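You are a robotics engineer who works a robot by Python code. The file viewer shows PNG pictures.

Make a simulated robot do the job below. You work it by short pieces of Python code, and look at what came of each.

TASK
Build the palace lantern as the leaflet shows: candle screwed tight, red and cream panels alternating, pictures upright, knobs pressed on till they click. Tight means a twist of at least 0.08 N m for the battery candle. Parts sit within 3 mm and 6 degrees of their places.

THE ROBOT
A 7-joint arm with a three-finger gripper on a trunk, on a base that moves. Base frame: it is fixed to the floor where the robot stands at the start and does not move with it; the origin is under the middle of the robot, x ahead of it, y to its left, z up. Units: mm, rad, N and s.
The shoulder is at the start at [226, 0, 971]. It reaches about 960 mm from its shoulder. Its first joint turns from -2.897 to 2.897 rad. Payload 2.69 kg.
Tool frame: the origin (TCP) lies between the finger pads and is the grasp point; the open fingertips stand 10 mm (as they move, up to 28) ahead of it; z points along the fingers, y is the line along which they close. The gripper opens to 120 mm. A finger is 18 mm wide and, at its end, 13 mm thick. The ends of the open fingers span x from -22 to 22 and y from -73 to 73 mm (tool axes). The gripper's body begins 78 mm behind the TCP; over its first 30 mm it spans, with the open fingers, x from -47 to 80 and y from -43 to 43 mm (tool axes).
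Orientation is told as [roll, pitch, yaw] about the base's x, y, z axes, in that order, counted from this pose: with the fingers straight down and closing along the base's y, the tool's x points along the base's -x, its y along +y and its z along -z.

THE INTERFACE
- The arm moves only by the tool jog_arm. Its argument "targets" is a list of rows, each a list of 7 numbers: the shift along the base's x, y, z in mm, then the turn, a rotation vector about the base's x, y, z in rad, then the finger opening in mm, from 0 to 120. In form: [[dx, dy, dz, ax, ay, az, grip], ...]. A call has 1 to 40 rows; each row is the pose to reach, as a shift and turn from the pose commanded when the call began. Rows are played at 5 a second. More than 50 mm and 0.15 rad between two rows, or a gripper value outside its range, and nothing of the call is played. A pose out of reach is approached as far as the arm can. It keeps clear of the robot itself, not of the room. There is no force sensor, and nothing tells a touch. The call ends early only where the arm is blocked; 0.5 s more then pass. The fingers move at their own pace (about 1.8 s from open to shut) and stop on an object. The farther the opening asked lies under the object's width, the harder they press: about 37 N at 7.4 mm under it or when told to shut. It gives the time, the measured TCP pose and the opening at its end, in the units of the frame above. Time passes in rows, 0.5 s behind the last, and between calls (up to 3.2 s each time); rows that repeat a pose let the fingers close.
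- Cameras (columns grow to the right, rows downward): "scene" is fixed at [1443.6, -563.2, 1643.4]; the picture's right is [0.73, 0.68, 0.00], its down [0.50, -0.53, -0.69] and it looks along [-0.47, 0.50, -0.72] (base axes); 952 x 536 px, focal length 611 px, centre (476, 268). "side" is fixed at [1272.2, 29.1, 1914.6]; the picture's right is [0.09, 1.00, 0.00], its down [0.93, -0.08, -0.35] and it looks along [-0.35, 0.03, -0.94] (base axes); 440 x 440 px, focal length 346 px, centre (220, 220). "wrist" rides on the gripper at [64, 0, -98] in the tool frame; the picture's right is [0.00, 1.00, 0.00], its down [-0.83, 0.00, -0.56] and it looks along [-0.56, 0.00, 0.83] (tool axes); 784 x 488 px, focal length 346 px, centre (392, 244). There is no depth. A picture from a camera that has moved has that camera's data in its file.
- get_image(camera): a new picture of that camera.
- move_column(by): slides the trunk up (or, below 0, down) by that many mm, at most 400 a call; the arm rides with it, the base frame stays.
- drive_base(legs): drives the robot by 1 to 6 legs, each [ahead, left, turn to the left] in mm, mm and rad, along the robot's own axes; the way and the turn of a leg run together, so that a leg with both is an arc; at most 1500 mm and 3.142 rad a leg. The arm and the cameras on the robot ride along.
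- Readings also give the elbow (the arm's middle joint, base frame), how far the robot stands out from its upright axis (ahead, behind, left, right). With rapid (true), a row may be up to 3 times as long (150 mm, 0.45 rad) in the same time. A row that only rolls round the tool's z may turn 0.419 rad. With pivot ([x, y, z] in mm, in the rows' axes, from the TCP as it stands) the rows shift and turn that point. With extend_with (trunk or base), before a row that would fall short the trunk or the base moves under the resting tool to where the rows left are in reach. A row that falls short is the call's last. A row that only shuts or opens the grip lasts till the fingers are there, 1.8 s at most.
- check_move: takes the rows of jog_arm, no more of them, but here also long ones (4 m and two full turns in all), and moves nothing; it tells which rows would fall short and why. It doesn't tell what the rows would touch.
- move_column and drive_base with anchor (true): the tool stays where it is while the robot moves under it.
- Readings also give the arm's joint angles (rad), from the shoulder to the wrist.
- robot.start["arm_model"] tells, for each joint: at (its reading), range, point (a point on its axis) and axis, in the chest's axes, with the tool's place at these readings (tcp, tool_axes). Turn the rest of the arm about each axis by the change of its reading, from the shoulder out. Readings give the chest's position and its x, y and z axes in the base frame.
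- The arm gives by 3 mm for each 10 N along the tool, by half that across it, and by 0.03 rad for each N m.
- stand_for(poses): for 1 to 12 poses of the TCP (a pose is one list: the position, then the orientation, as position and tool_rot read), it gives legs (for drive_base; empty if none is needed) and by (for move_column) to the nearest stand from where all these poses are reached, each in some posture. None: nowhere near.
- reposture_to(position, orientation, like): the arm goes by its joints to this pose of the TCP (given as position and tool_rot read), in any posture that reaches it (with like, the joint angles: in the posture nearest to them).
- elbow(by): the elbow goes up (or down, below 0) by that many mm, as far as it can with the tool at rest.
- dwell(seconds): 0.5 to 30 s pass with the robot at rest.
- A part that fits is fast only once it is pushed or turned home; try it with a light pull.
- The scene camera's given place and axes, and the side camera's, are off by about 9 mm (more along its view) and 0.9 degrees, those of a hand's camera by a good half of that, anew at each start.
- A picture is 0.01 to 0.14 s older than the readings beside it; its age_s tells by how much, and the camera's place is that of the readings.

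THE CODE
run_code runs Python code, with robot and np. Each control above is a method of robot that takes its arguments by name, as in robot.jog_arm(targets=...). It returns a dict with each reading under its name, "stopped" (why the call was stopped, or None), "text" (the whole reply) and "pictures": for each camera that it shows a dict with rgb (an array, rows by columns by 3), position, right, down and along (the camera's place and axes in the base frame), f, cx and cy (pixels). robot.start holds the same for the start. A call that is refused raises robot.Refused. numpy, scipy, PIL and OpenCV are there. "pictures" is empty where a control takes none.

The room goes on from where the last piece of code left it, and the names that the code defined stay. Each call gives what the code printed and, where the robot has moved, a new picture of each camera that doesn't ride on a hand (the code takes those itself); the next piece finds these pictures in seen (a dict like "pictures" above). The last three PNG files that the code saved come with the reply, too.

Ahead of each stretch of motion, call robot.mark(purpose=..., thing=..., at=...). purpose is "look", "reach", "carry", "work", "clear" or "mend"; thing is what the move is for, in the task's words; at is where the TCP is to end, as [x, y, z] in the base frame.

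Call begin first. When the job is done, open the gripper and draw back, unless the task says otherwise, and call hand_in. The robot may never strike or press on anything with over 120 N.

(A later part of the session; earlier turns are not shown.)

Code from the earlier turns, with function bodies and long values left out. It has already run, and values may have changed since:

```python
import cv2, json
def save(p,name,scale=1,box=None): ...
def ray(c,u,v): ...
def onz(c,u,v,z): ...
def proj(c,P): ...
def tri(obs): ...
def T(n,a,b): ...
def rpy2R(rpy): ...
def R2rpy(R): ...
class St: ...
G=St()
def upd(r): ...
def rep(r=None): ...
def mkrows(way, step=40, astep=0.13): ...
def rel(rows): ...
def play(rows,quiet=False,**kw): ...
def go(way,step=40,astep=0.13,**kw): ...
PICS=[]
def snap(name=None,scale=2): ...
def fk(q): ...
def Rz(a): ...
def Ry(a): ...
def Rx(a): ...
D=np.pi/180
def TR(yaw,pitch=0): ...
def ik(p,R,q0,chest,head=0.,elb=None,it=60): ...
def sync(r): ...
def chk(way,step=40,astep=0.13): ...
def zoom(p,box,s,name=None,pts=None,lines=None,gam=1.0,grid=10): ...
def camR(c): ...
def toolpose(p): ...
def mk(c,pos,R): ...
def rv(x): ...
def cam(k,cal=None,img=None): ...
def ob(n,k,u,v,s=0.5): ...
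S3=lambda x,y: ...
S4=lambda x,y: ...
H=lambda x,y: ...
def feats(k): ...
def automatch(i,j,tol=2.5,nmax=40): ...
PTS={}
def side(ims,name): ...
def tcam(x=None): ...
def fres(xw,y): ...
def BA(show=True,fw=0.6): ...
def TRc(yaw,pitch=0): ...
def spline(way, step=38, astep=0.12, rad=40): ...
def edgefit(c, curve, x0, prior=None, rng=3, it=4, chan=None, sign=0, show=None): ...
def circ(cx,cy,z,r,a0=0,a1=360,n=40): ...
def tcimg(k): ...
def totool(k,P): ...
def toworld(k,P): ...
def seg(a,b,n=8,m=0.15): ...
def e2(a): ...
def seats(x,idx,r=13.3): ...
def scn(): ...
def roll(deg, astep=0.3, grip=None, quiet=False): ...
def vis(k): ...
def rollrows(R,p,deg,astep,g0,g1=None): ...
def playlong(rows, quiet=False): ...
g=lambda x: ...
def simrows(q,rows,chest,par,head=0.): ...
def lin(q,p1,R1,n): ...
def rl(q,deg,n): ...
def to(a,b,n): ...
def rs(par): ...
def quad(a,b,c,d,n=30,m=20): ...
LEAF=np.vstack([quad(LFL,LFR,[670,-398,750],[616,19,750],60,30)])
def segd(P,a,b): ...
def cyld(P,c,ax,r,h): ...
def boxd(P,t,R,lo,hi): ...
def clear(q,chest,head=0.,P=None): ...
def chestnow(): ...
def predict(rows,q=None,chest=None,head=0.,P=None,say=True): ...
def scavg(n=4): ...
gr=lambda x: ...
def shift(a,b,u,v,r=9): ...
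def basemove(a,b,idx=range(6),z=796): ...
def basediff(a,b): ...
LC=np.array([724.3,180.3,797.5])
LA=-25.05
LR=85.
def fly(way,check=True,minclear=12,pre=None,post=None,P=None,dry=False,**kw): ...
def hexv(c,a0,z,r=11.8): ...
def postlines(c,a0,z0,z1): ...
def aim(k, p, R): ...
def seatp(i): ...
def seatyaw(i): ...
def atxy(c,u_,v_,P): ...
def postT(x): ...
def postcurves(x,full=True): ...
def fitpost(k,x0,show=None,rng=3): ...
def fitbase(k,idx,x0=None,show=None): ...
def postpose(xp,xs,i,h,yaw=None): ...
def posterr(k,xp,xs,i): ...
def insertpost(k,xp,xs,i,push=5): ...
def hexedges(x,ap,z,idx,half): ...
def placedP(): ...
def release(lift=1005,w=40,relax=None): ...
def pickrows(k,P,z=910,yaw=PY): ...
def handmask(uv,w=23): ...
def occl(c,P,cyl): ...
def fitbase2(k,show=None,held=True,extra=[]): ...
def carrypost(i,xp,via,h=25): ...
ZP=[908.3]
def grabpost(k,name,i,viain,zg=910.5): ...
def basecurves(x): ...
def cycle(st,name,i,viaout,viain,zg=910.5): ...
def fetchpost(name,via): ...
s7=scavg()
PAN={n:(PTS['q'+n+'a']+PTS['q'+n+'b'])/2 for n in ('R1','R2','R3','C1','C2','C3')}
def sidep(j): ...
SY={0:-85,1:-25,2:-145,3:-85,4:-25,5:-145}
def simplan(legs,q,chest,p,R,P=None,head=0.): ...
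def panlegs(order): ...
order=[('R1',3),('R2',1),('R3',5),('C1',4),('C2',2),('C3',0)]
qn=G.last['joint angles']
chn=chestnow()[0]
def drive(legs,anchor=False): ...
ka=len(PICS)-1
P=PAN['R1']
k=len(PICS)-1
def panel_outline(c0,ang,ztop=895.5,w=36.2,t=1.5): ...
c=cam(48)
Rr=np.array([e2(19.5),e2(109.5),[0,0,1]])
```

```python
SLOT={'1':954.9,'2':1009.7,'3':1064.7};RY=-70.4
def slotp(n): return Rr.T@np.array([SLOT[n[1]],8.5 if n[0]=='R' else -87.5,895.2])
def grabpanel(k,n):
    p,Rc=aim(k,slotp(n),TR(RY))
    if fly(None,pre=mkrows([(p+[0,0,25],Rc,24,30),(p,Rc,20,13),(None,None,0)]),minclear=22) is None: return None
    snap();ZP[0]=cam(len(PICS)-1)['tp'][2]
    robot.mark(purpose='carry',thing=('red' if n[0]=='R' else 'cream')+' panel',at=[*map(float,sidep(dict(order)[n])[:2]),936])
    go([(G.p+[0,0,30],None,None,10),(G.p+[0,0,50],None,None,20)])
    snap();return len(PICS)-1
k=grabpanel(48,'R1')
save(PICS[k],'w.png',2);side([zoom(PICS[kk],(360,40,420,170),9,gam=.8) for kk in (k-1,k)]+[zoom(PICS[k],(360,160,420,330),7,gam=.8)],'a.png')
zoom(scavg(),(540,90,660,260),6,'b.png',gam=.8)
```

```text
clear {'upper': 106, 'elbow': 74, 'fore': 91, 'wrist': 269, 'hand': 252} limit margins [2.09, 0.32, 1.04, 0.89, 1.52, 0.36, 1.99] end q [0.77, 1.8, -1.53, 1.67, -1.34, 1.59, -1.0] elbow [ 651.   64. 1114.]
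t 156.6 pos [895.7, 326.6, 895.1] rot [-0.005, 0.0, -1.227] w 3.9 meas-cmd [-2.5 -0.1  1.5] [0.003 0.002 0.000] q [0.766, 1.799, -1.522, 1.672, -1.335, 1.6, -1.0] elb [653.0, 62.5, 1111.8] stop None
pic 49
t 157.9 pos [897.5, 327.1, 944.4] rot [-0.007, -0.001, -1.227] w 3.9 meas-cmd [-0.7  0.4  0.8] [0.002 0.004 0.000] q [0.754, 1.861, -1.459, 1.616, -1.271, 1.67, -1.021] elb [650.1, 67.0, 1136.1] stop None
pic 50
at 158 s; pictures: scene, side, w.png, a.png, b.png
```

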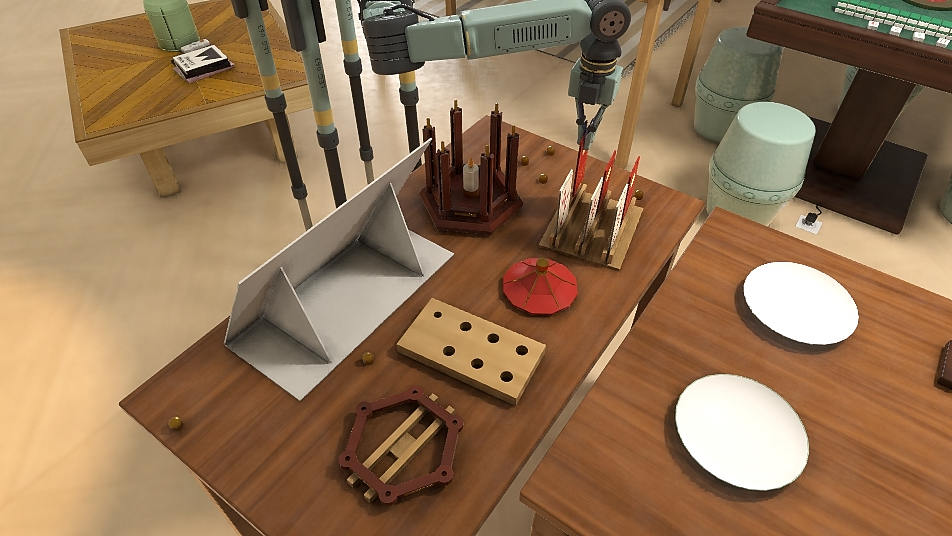

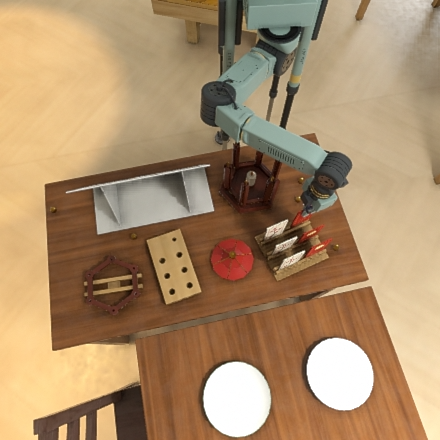

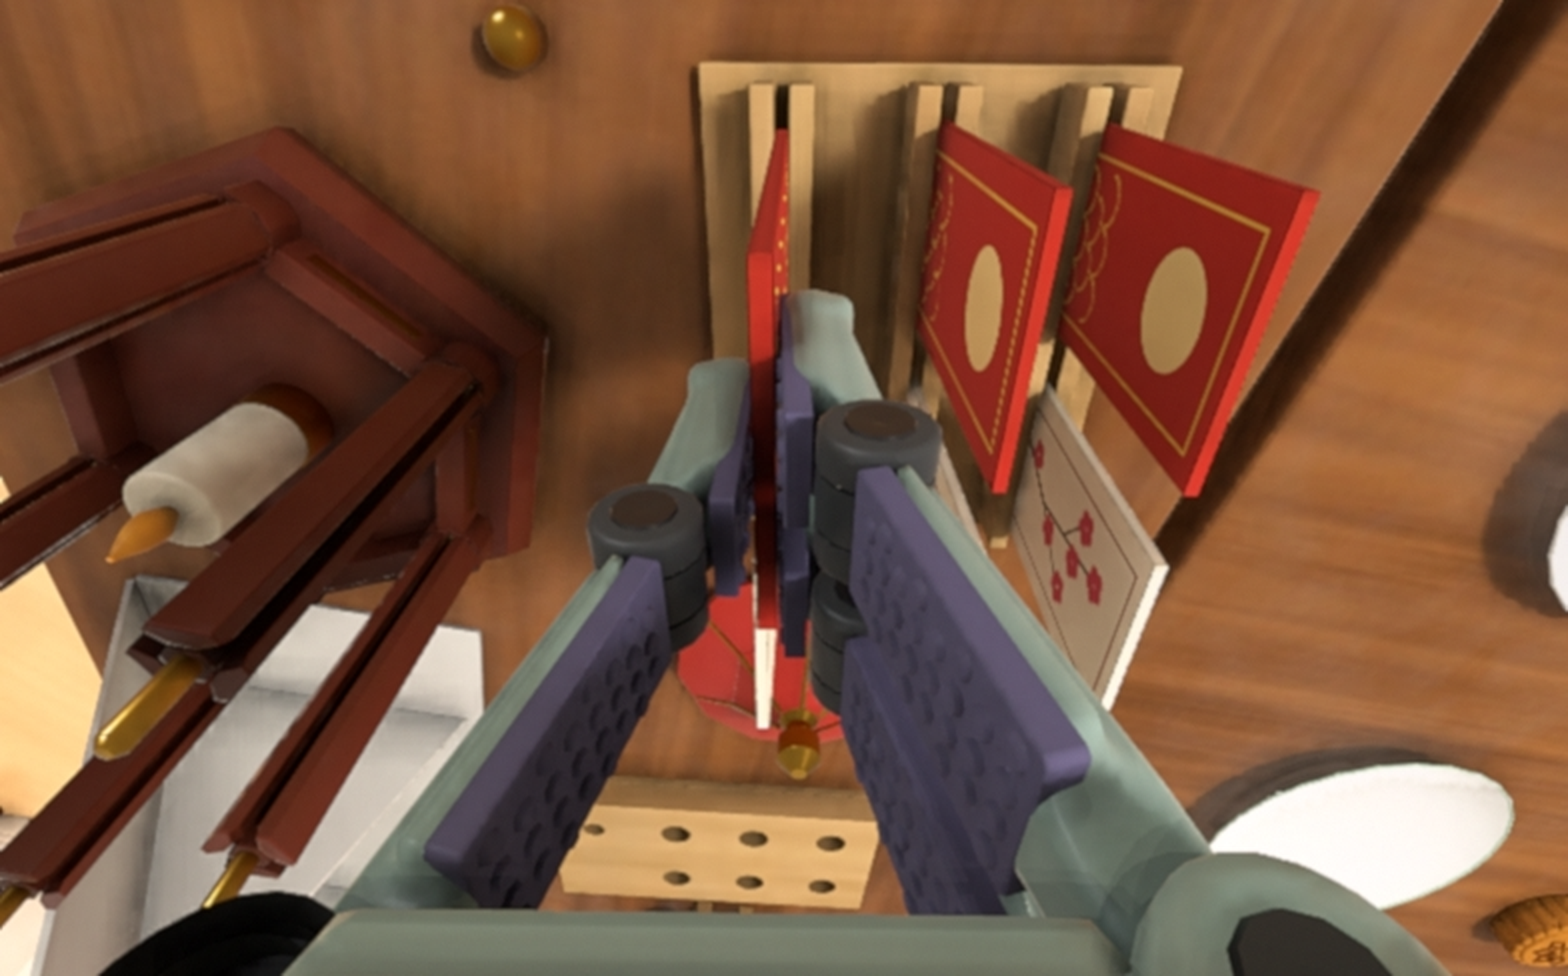

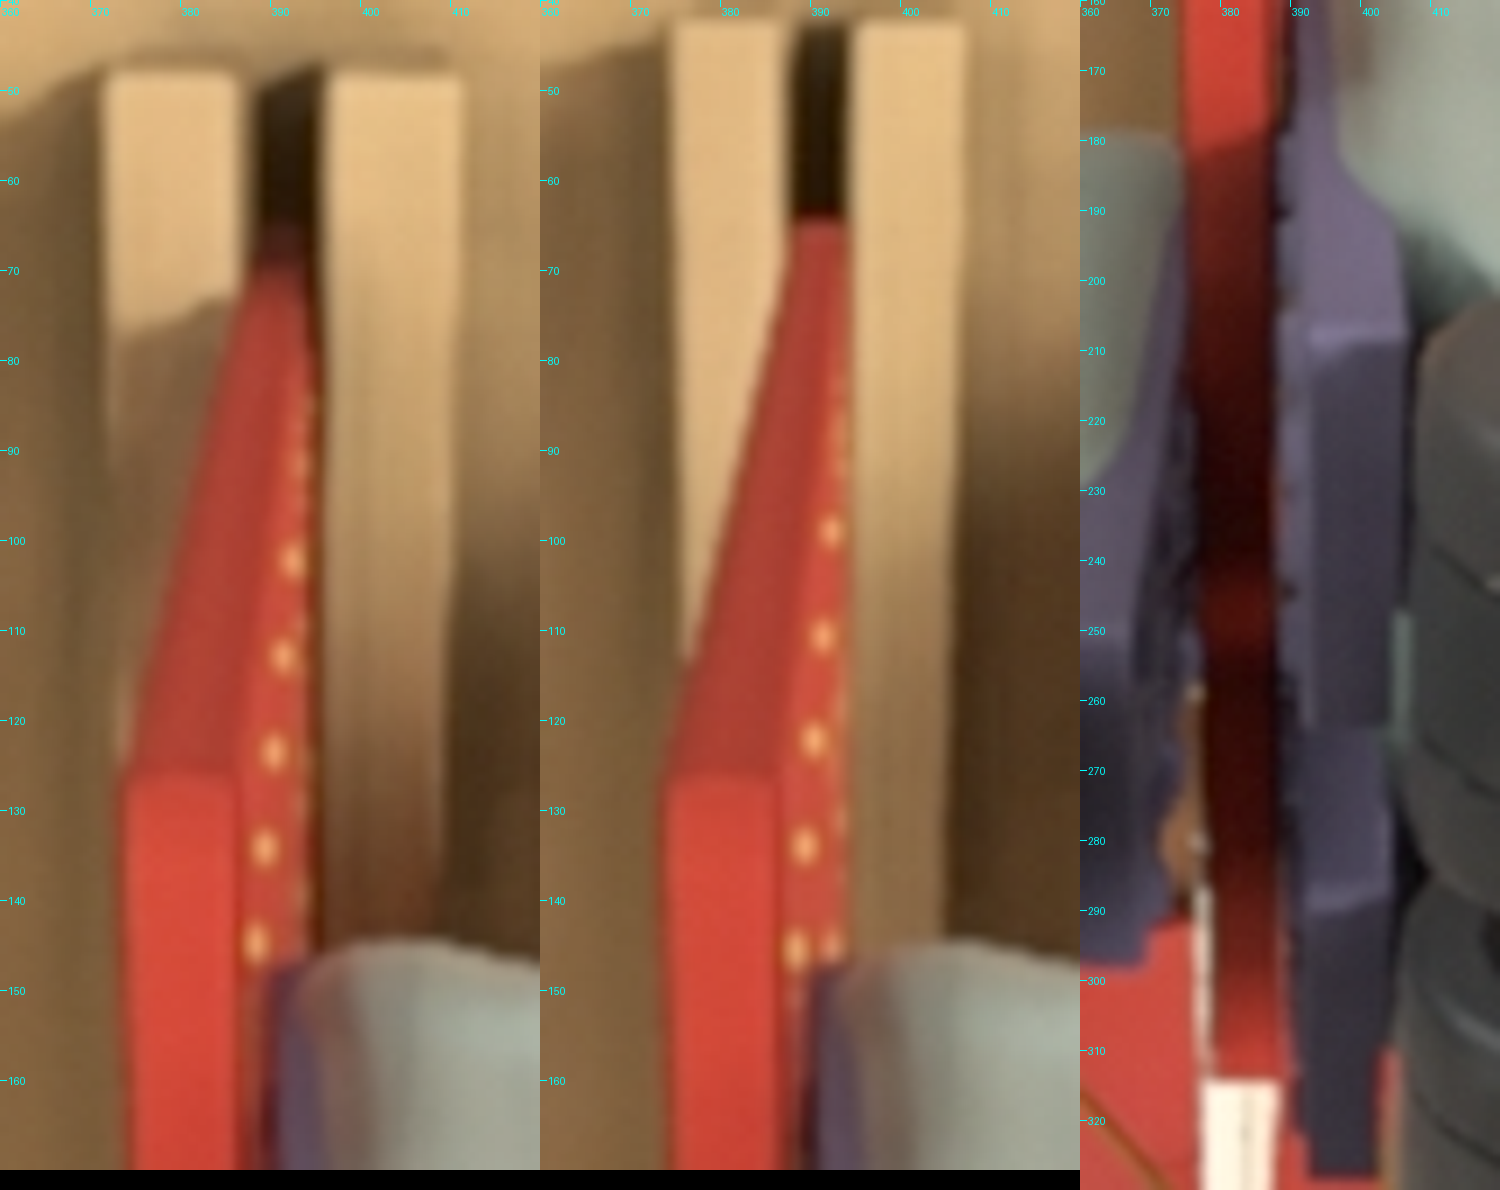

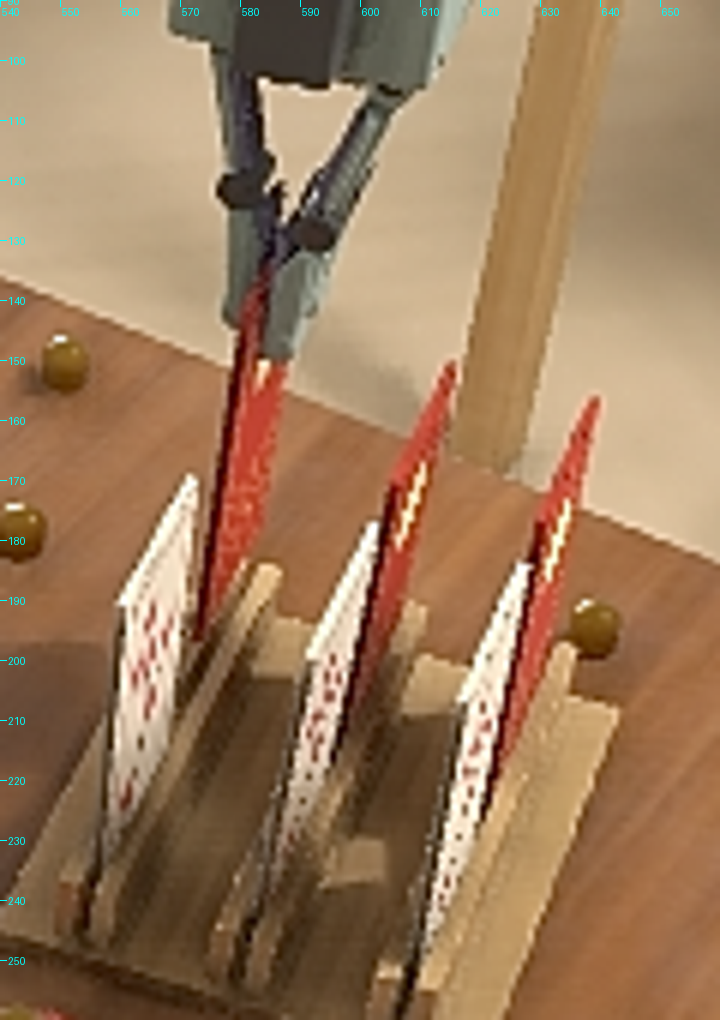

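```python
tc=tcimg(50);print('zp',ZP,cam(49)['tp'])
zt=ZP[0]-895.2
print(onz(tc,379.9,126,zt),onz(tc,383.9,314.3,zt),onz(tc,390.7,64.2,zt+138),onz(tc,390.7,64.2,zt+135))
c=cam('sc')
for q in [(573.3,196.5)]: print('bottom far corner',atxy(c,*q,toworld(50,[-36,0,138])),cam(50)['tp'])
# post tops: pin tips in the pictures since the posts stand
for i,k_,q in [(0,46,H(775,335)),(5,46,H(419,337)),(3,47,H(180,647)),(4,47,H(164,778)),(0,47,H(535,884)),(1,47,H(606,783)),(1,48,H(142,740)),(1,50,H(112,742))]:
    P=atxy(cam(k_),*q,seatp(i));print(i,k_,P-seatp(i),onz(cam(k_),*q,LC[2]+161.3)-seatp(i))
```

```text
zp [np.float64(895.2440052133617)] [896.2 327.  895.2]
[36.3 -0.3  0. ] [-35.7  -0.1   0. ] [ 36.1   0.6 138. ] [ 36.5   0.6 135. ]
bottom far corner [911.  293.9 808.8] [897.6 326.9 945. ]
0 46 [ -1.   -0.6 158.2] [ -1.7   0.4 161.3]
5 46 [ -0.5   0.2 161.2] [ -0.4   0.2 161.3]
3 47 [  0.5  -0.1 160.2] [  1.    1.6 161.3]
4 47 [ -0.1   0.  159.1] [  0.7   4.7 161.3]
0 47 [  0.8   0.2 160. ] [  0.    3.  161.3]
1 47 [ -0.   -0.  158.9] [ -1.2   3.6 161.3]
1 48 [ -0.1   0.1 160.8] [  0.4   1.  161.3]
1 50 [ -0.3   0.1 160.3] [  0.8   2.1 161.3]
at 158 s; pictures: none, as the robot has not moved
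```

```python
PH=137.5
def panT(x):
    # x: centre of the top edge (x,y), drift of the foot (dx,dy), yaw deg, z of the top -- all in the tool frame
    R=rv([-x[3]/PH,x[2]/PH,0])@Rz(x[4]*D);return np.array([x[0],x[1],x[5]]),R
def panpose(xp,j,h,off=np.zeros(3)):
    o,Rp=panT(xp);R=TR(SY[j]+LA+25)@Rp.T;return sidep(j)+off+[0,0,h]-R@(o+Rp@[0,0,PH]),R
def panmeas(k,nt,ft,nb):
    tc=tcimg(k);zt=ZP[0]-895.2;a,b,c_=onz(tc,*nt,zt),onz(tc,*ft,zt),onz(tc,*nb,zt+PH)
    x=np.array([(a[0]+b[0])/2,(a[1]+b[1])/2,c_[0]-a[0],c_[1]-a[1],np.arctan2(a[1]-b[1],72)/D,zt]);print('panel in hand',np.round(x,2).tolist());return x
def carrypanel(j,xp):
    p0=G.p.copy();p,R=panpose(xp,j,147);top=np.r_[p[:2],1118]
    mid=np.r_[p0[:2]*.75+p[:2]*.25,1112]
    Rm=TR((RY*.7+SY[j]*.3))
    return fly([(np.r_[p0[:2],1060],None,None,30),(mid,Rm,None,40),(top,R,None,12),(p,R,None)],P=placedP())
xp=panmeas(50,(379.9,126),(383.9,314.3),(390.7,64.2))
r=carrypanel(3,xp)
snap('w.png');k=len(PICS)-1;print(cam(k)['tp'],R2rpy(cam(k)['tR'])*1000)
def groovelines(i,j,z=937.5,off=np.zeros(3)):
    d=sidep(j)-seatp(i);d/=np.linalg.norm(d);n=np.cross([0,0,1],d);c0=np.r_[seatp(i)[:2],z]+off
    return [np.array([c0+11.5*d-3.6*n,c0+5.4*d-3.3*n,c0+5.4*d+3.3*n,c0+11.5*d+3.6*n])]+postlines(c0,LA+60*i+60,z,z)[:6]+[circ(c0[0],c0[1],z,3),circ(c0[0],c0[1],z+23.5,2)]
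c=cam(k);zoom(c,(340,10,440,140),10,'a.png',gam=.6,lines=[proj(c,L) for L in groovelines(3,3)])
```

```text
panel in hand [0.27, -0.22, -0.07, 0.92, -0.15, 0.04]
clear {'upper': 120, 'elbow': 103, 'fore': 122, 'wrist': 136, 'hand': 81} limit margins [1.24, 0.11, 1.12, 0.45, 1.6, 0.07, 1.94] end q [1.62, 1.98, -0.9, 2.12, -0.84, 1.86, -0.9] elbow [ 388.  -40. 1194.]
t 161.1 pos [649.4, 173.6, 1083.9] rot [-0.005, 0.002, -1.49] w 3.9 meas-cmd [-1.8 -0.1  1.9] [0.002 -0.002 -0.003] q [1.583, 1.95, -0.878, 2.119, -0.848, 1.894, -0.855] elb [398.1, -47.0, 1183.4] stop None
pic 51
[ 649.4  173.9 1083.9] [   -5.5     2.1 -1488. ]
at 161 s; pictures: scene, side, w.png, a.png
```

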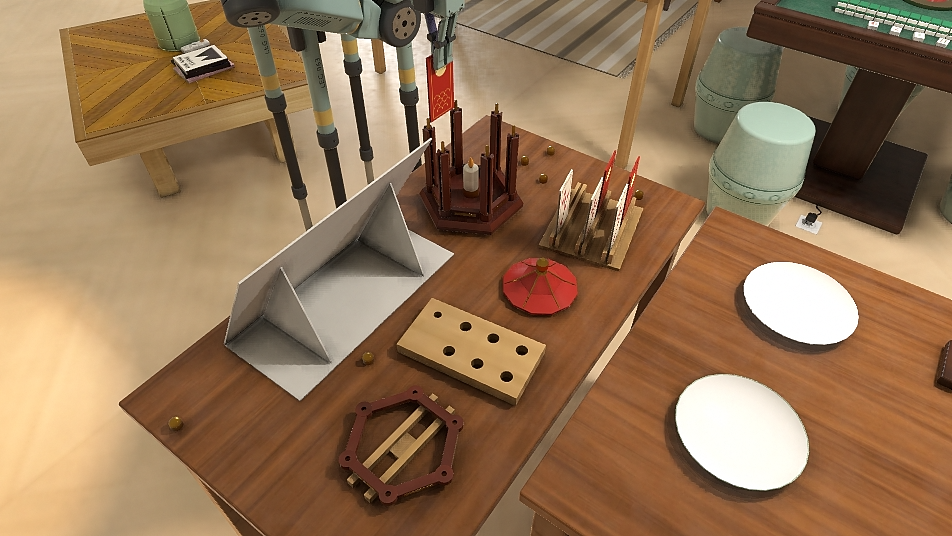

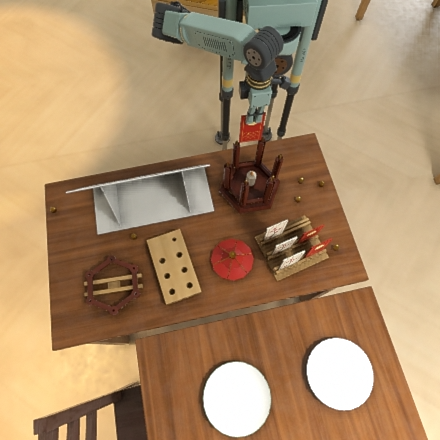

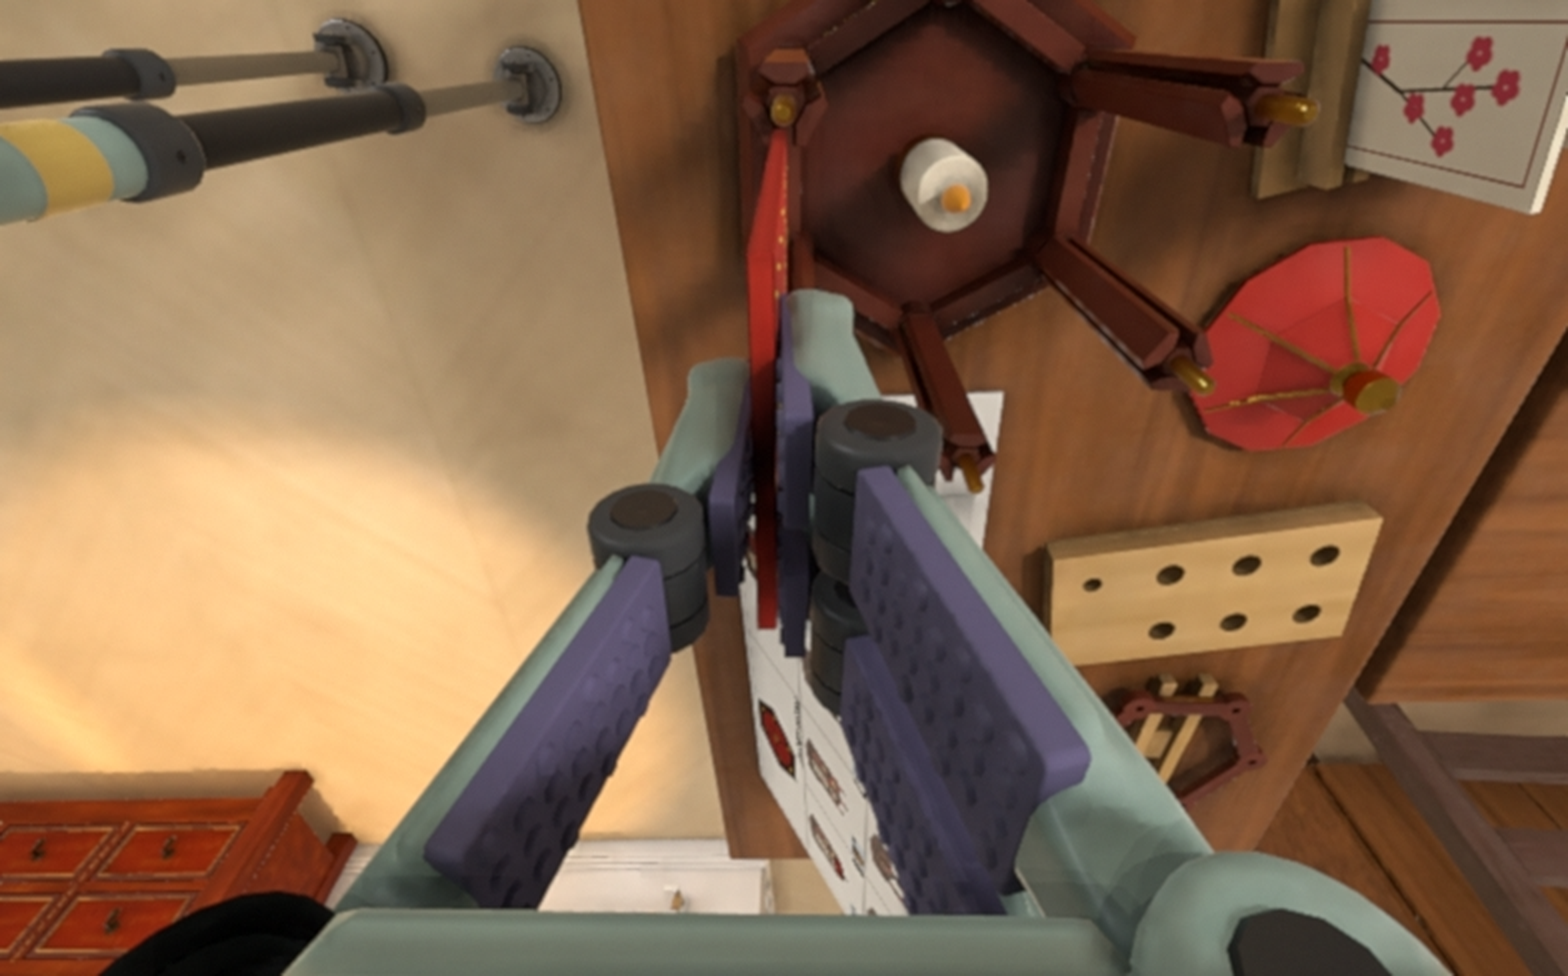

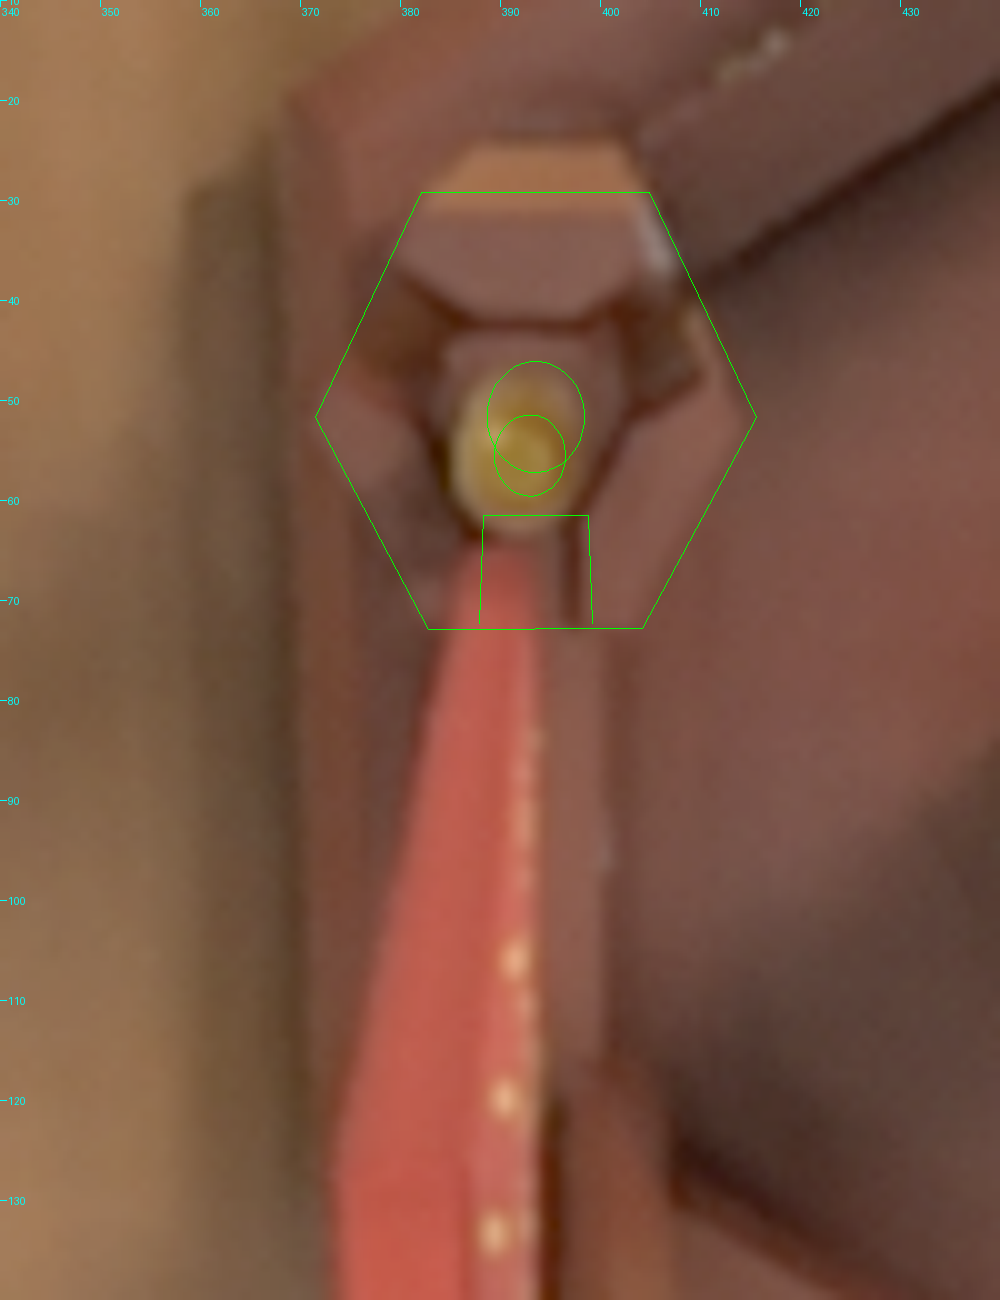

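```python
from scipy.ndimage import gaussian_filter,label
PINTOP=LC[2]+163.0
def pinsil(c,P,z0=None,ss=4,box=None):
    pts=np.vstack([circ(P[0],P[1],937.5 if z0 is None else z0,3.0),circ(P[0],P[1],PINTOP-2.5,3.0),circ(P[0],P[1],PINTOP,2.0)]);uv=proj(c,pts)
    h=cv2.convexHull(uv.astype(np.float32));m=cv2.moments(h);return np.array([m['m10'],m['m01']])/m['m00'],m['m00'],h[:,0]
def pinfit(k,i,say=True):
    c=cam(k);P=seatp(i).copy();ce,ar,h=pinsil(c,P)
    x0,y0=(h.min(0)-7).astype(int);x1,y1=(h.max(0)+8).astype(int)
    if x0<0 or y0<0 or x1>783 or y1>487 or handmask(h,PICS[k]['w']).mean()>0.15: return None
    a=c['rgb'][y0:y1,x0:x1].astype(float);a=cv2.resize(a,None,fx=4,fy=4,interpolation=cv2.INTER_CUBIC)
    yel=(a[...,1]-a[...,2])/(a[...,0]+10);m=yel>0.33
    m=cv2.morphologyEx(m.astype(np.uint8),cv2.MORPH_OPEN,np.ones((5,5),np.uint8));lb,n=label(m)
    if n==0: return None
    j=np.argmax(np.bincount(lb.ravel())[1:])+1;yy,xx=np.nonzero(lb==j)
    hh=cv2.convexHull((np.c_[xx,yy]+.5).astype(np.float32));mm=cv2.moments(hh);o=np.array([mm['m10'],mm['m01']])/mm['m00']/4+[x0,y0]
    zc=950;d=onz(c,*o,zc)-onz(c,*ce,zc)
    if say: print('pin',i,'offset',d[:2],'area ratio %.2f'%(mm['m00']/16/ar))
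    return d if 0.6<mm['m00']/16/ar<1.5 else None
offs={i:pinfit(51,i) for i in range(6)}
def panerr(k,xp,j,off):
    o,Rp=panT(xp);n=e2(LA+30+60*j);t=e2(LA+120+60*j);S=sidep(j)+off
    for nm,q in (('near foot',[36,0,PH]),('far foot',[-36,0,PH]),('top',[0,0,0])):
        d=toworld(k,o+Rp@q)-S;print(nm,'out %.1f along %.1f up %.1f'%(d@n,d@t,d[2]),end=' | ')
    print()
xp2=panmeas(51,(379.9,126),(383.9,314.3),(390.3,64.2))
off=offs[3]*0.8*np.array([1,1,0]);panerr(51,xp2,3,off)
def slide(k,xp,j,off,h,step,quiet=False):
    p1,R1=aim(k,*panpose(xp,j,h,off));e0=cam(k)['tp'][2]-PICS[k]['cp'][2]
    go([(p1,R1,None,step)],quiet=quiet);d=G.mp[2]-G.p[2]-e0;print('h',h,'give %.1f'%d);return d
def lineup(k,xp,j,off):
    p1,R1=aim(k,*panpose(xp,j,143.5,off));p2,R2=aim(k,*panpose(xp,j,133,off));e0=cam(k)['tp'][2]-PICS[k]['cp'][2]
    go([(p1,R1,None,10),(p2,R2,None,4)]);d=G.mp[2]-G.p[2]-e0;print('give %.1f'%d);return d
d=lineup(51,xp2,3,off)
snap();k=len(PICS)-1;panerr(k,xp2,3,off)
c=cam(k);zoom(c,(340,10,440,140),10,'a.png',gam=.6)
```

```text
pin 0 offset [-0.5 -0.7] area ratio 0.71
pin 1 offset [ 0.2 -0.8] area ratio 0.81
pin 3 offset [-0.8 -0.9] area ratio 0.67
panel in hand [0.27, -0.22, -0.07, 0.68, -0.15, 0.04]
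near foot out 1.2 along -37.3 up 148.9 | far foot out 1.2 along 34.7 up 148.8 | top out 1.1 along -1.1 up 286.4 | 
t 162.1 pos [652.9, 173.2, 1068.2] rot [-0.005, 0.002, -1.49] w 3.9 meas-cmd [0.5 0.5 2. ] [0.003 -0.001 -0.004] q [1.585, 1.925, -0.904, 2.152, -0.876, 1.873, -0.85] elb [400.6, -48.4, 1175.4] stop None
give 0.2
pic 52
near foot out -1.6 along -36.0 up 133.4 | far foot out -1.5 along 36.0 up 133.4 | top out -1.6 along 0.1 up 270.9 |
at 162 s; pictures: scene, side, a.png
```

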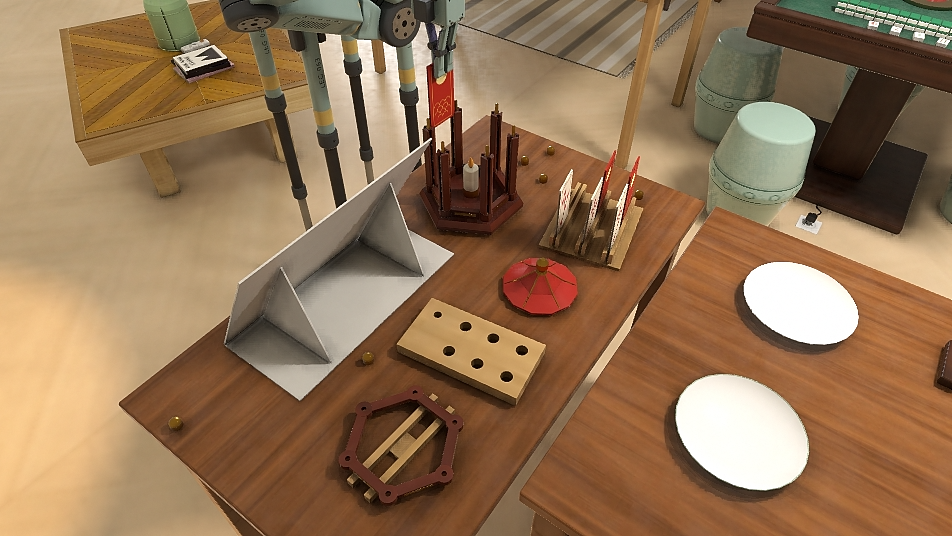

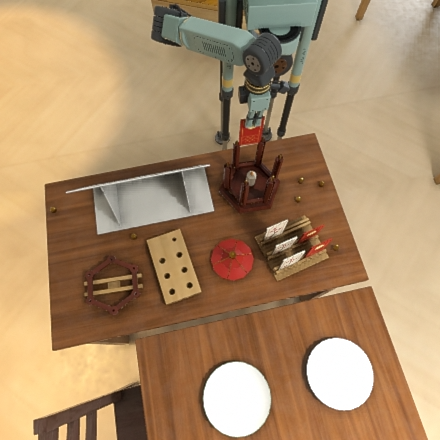

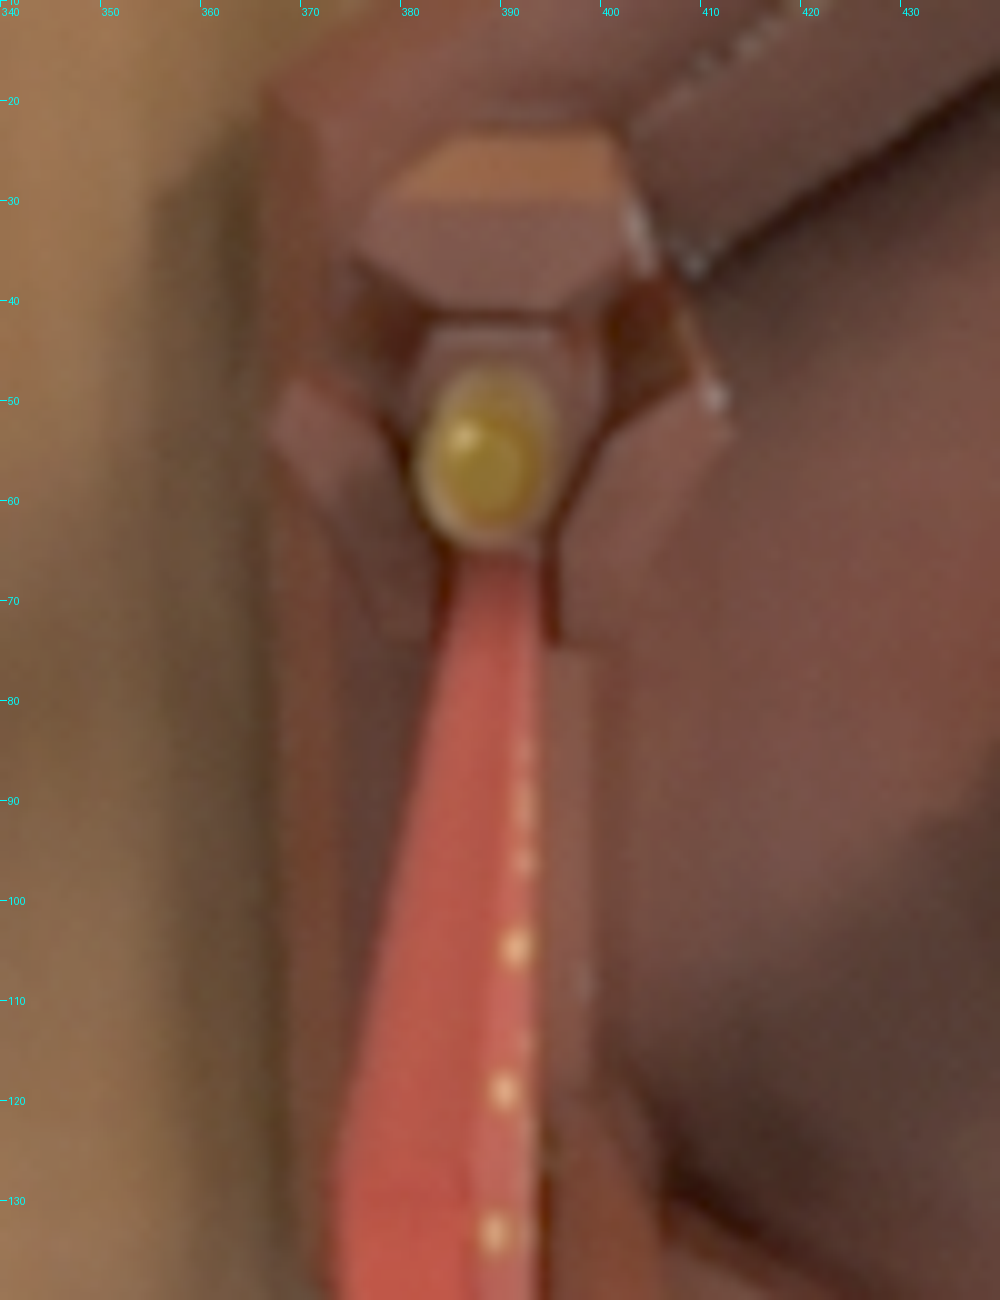

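```python
def slidedown(dz,step,e0):
    go([(G.p+[0,0,-dz],None,None,step)]);d=G.mp[2]-G.p[2]-e0;print('give %.1f'%d);return d
robot.mark(purpose='work',thing='red panel',at=[651,174,935])
G0=G.p.copy();go([(G.p+[-0.6,0,-65],None,None,14)]);d=G.mp[2]-G.p[2]-1.9;print('give',d)
if d<2.5:
    go([(G.p+[0,0,-60],None,None,14),(G.p+[0,0,-71.5],None,None,4)]);print('foot height',G.mp[2]-PH-xp2[5]-LC[2])
snap('w.png');k=len(PICS)-1;panerr(k,xp2,3,off)
s8=scavg();basemove(s7,s8,[0,1,5],z=790);zoom(s8,(410,70,540,245),6,'a.png',gam=.7)
```

```text
t 163.5 pos [651.6, 173.2, 1002.4] rot [-0.005, 0.003, -1.49] w 3.9 meas-cmd [-0.2  0.5  1.2] [0.004 -0.001 -0.004] q [1.604, 1.848, -1.018, 2.285, -0.984, 1.778, -0.829] elb [393.6, -62.6, 1147.3] stop None
give -0.6520437041642935
t 165.2 pos [651.1, 173.3, 936.0] rot [-0.004, 0.002, -1.49] w 3.9 meas-cmd [-0.7  0.6  6.3] [0.003 -0.002 -0.004] q [1.613, 1.765, -1.173, 2.391, -1.141, 1.691, -0.808] elb [390.5, -70.2, 1113.3] stop None
foot height 0.9559947866383709
pic 53
near foot out -1.0 along -36.8 up 1.0 | far foot out -1.0 along 35.2 up 1.0 | top out -0.8 along -0.7 up 138.5 | 
base moved dx,dy,deg [-0.28, 0.43, -0.11] 3
at 165 s; pictures: scene, side, w.png, a.png
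```

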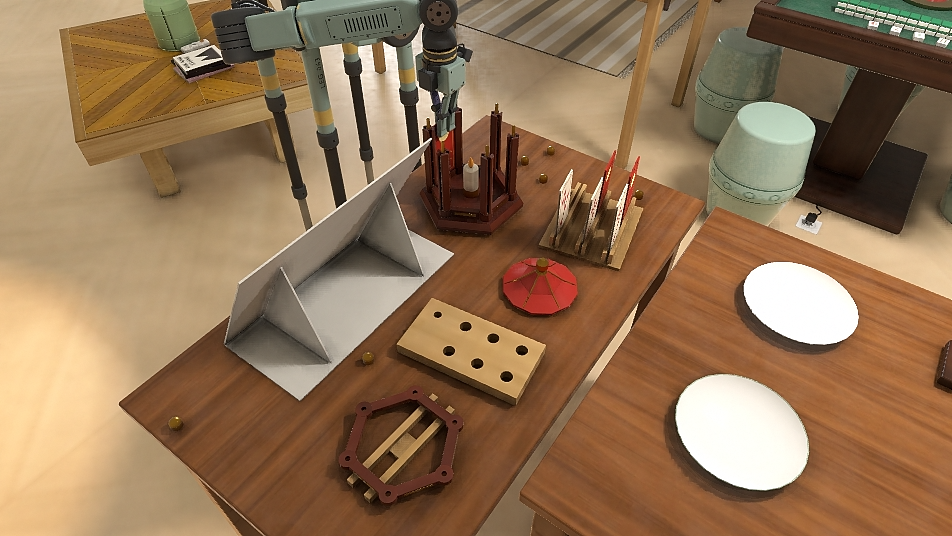

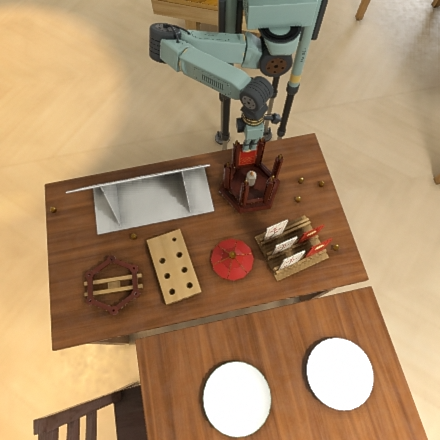

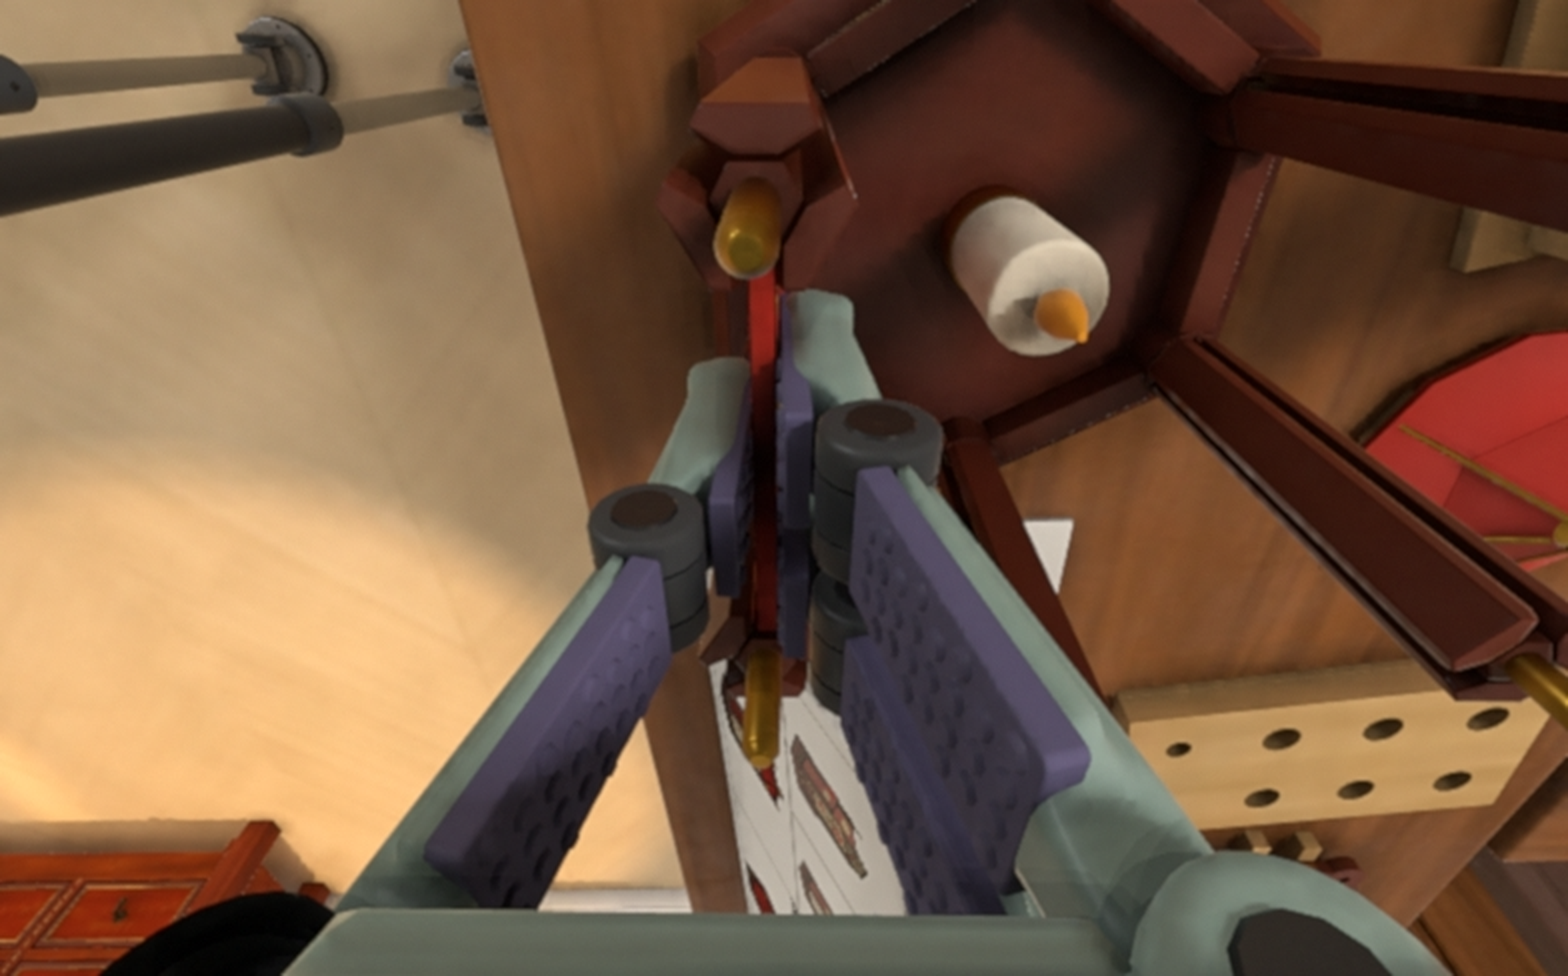

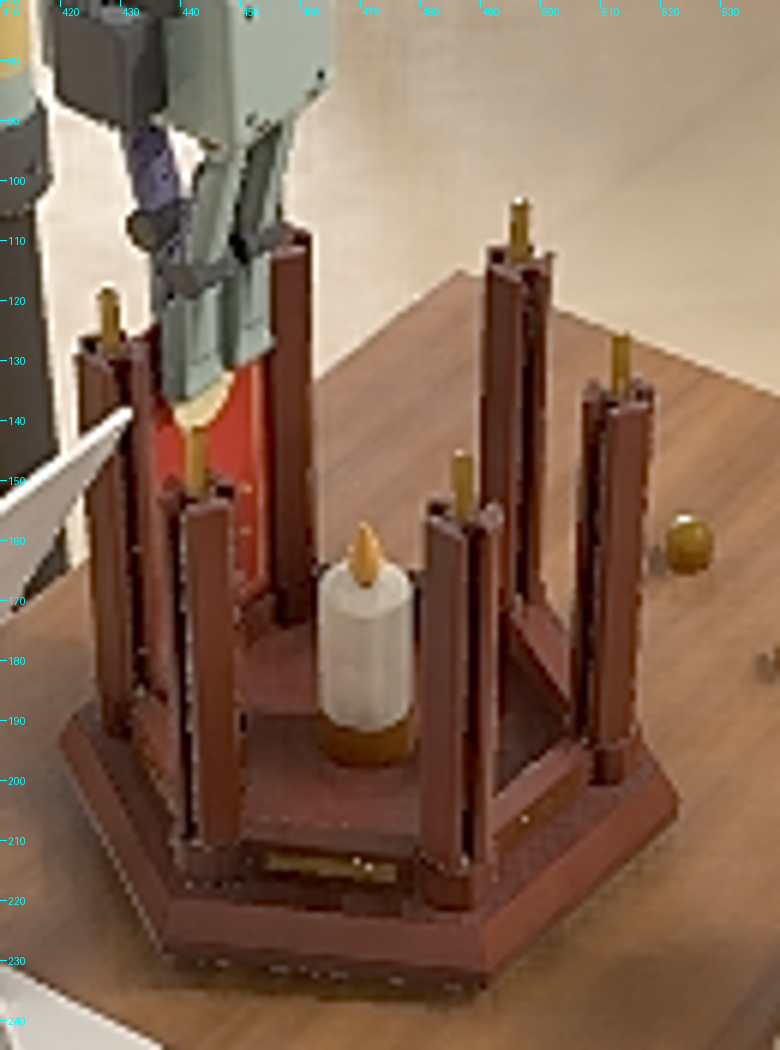

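```python
def pancurves(x):
    o,R=panT(x);t=1.7
    L=[seg([36,-t,10],[36,-t,PH],16,.04),seg([36,t,PH],[5,t,PH],8,.05),seg([36,-t,PH],[36,t,PH],3,.35),seg([36,-t,0],[18,-t,0],8,.1),seg([36,-t,0],[36,t,0],4,.25),seg([-36,-t,0],[-36,t,0],4,.25),seg([-22,-t,0],[-36,-t,0],5,.1),seg([36,t,0],[27,t,0],4,.1)]
    return [l@R.T+o for l in L]
def fitpan(k,x0,show=None,rng=3):
    tc=tcimg(k);x,e,n=edgefit(tc,pancurves,x0,prior=[2,1,1.5,3,.5,.2],rng=rng,it=5)
    im=zoom(tc,(360,45,415,330),5,gam=.8,lines=[proj(tc,L) for L in pancurves(x)])
    if show: im.save(show)
    print('panel in hand',np.round(x,2).tolist(),e,n);G.im=im;return x
fitpan(50,[0,0,0,0,0,0])
PANELS=[3]
def pname(n): return ('red' if n[0]=='R' else 'cream')+' panel'
def fetchpanel(n,prev):
    pre,p1=release(w=22);P=slotp(n)
    robot.mark(purpose='clear',thing=prev,at=[p1[0],p1[1],1005])
    if fly([(np.r_[p1[:2],1000],None,None)],pre=pre,step=32,minclear=8) is None: return None
    robot.mark(purpose='reach',thing=pname(n),at=list(map(float,P)))
    y0=R2rpy(G.R)[2]/D
    if fly([(np.r_[p1[:2]*.8+P[:2]*.2,1025],TR(y0*.8+RY*.2),24,30),(P+[-15,0,115],TR(RY),26,45),(P+[0,0,52],TR(RY),26)]) is None: return None
    snap();return len(PICS)-1
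def pancycle(n,prev):
    j=dict(order)[n];k=fetchpanel(n,prev)
    if k is None: return None
    k=grabpanel(k,n)
    if k is None or not 3<G.w<4.6: print('grip?');return None
    xp=fitpan(k,[0,0,0,0,0,ZP[0]-895.2]);im1=G.im
    if carrypanel(j,xp) is None: return None
    return panhover(j,xp,im1)
def panhover(j,xp,im1=None):
    snap();k=len(PICS)-1;c=cam(k)
    near=min((j,(j+1)%6),key=lambda i:np.linalg.norm(seatp(i)[:2]-c['position'][:2]))
    offs={i:pinfit(k,i) for i in range(6)};off=(offs[near] if offs[near] is not None else np.zeros(3))*np.array([.8,.8,0])
    panerr(k,xp,j,off);tc=tcimg(k)
    im=zoom(c,(340,10,440,140),10,gam=.6,lines=[proj(c,L) for L in groovelines(near,j,off=off/.8)]+[proj(tc,L) for L in pancurves(xp)[:3]])
    side(([im1] if im1 else [])+[im],'a.png');save(c,'w.png',1.5)
    return k,xp,j,off
st=pancycle('R2','red panel')
```

```text
panel in hand [0.13, -0.26, -0.24, 1.25, -0.11, -0.04] 0.25 58
clear {'upper': 317, 'elbow': 301, 'fore': 187, 'wrist': 133, 'hand': 109} limit margins [1.23, 0.29, 1.39, 0.18, 1.72, 0.26, 2.14] end q [1.63, 1.87, -1.04, 2.29, -0.98, 1.75, -0.86] elbow [ 386.  -57. 1155.]
t 167.3 pos [650.5, 172.6, 1002.5] rot [-0.004, 0.002, -1.49] w 22.0 meas-cmd [-1.3 -0.1  2.5] [0.003 -0.002 -0.004] q [1.609, 1.843, -1.019, 2.292, -0.99, 1.777, -0.831] elb [390.4, -60.6, 1146.1] stop None
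clear {'upper': 115, 'elbow': 87, 'fore': 116, 'wrist': 160, 'hand': 129} limit margins [1.27, 0.22, 1.07, 0.29, 1.55, 0.23, 1.9] end q [0.61, 1.84, -1.5, 1.39, -1.31, 1.69, -1.11] elbow [ 678.  111. 1131.]
t 170.3 pos [948.2, 344.6, 950.1] rot [-0.002, 0.003, -1.231] w 24.7 meas-cmd [-0.7 -0.5  2.9] [0.002 0.003 -0.002] q [0.614, 1.871, -1.522, 1.393, -1.278, 1.67, -1.11] elb [675.8, 109.9, 1139.8] stop None
pic 54
clear {'upper': 100, 'elbow': 69, 'fore': 98, 'wrist': 309, 'hand': 292} limit margins [2.24, 0.31, 0.98, 1.12, 1.52, 0.36, 1.9] end q [0.62, 1.81, -1.59, 1.44, -1.34, 1.59, -1.09] elbow [ 679.  105. 1114.]
t 172.1 pos [949.6, 345.1, 894.4] rot [0.006, 0.001, -1.232] w 4.0 meas-cmd [-0.4 -0.2  2. ] [0.005 -0.002 -0.004] q [0.628, 1.805, -1.578, 1.454, -1.34, 1.587, -1.082] elb [677.7, 102.9, 1113.1] stop None
pic 55
t 173.5 pos [949.6, 345.7, 944.2] rot [0.004, 0.0, -1.233] w 4.0 meas-cmd [-0.4  0.4  1.8] [0.004 -0.000 -0.005] q [0.616, 1.866, -1.525, 1.403, -1.29, 1.656, -1.103] elb [675.0, 111.0, 1136.4] stop None
pic 56
panel in hand [-0.29, -0.12, 0.17, -0.32, 0.1, -0.85] 0.24 57
clear {'upper': 113, 'elbow': 99, 'fore': 125, 'wrist': 176, 'hand': 94} limit margins [1.68, 0.11, 1.05, 0.67, 1.58, 0.07, 1.21] end q [1.18, 1.99, -1.06, 1.9, -0.99, 1.86, -1.79] elbow [ 525.   -5. 1194.]
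t 176.4 pos [753.0, 246.9, 1083.7] rot [-0.001, 0.004, -0.444] w 4.0 meas-cmd [-2.3 -0.3  2.6] [-0.001 0.006 -0.009] q [1.15, 1.951, -1.031, 1.888, -1.002, 1.915, -1.752] elb [537.9, -5.8, 1179.2] stop None
pic 57
pin 2 offset [ 0.2 -1. ] area ratio 0.69
pin 4 offset [-1.4 -3. ] area ratio 0.81
pin 5 offset [-0.1 -1.4] area ratio 0.72
near foot out -0.8 along 38.8 up 150.4 | far foot out -1.2 along -33.2 up 149.9 | top out -0.7 along 2.0 up 287.7 |
at 176 s; pictures: scene, side, a.png, w.png
```

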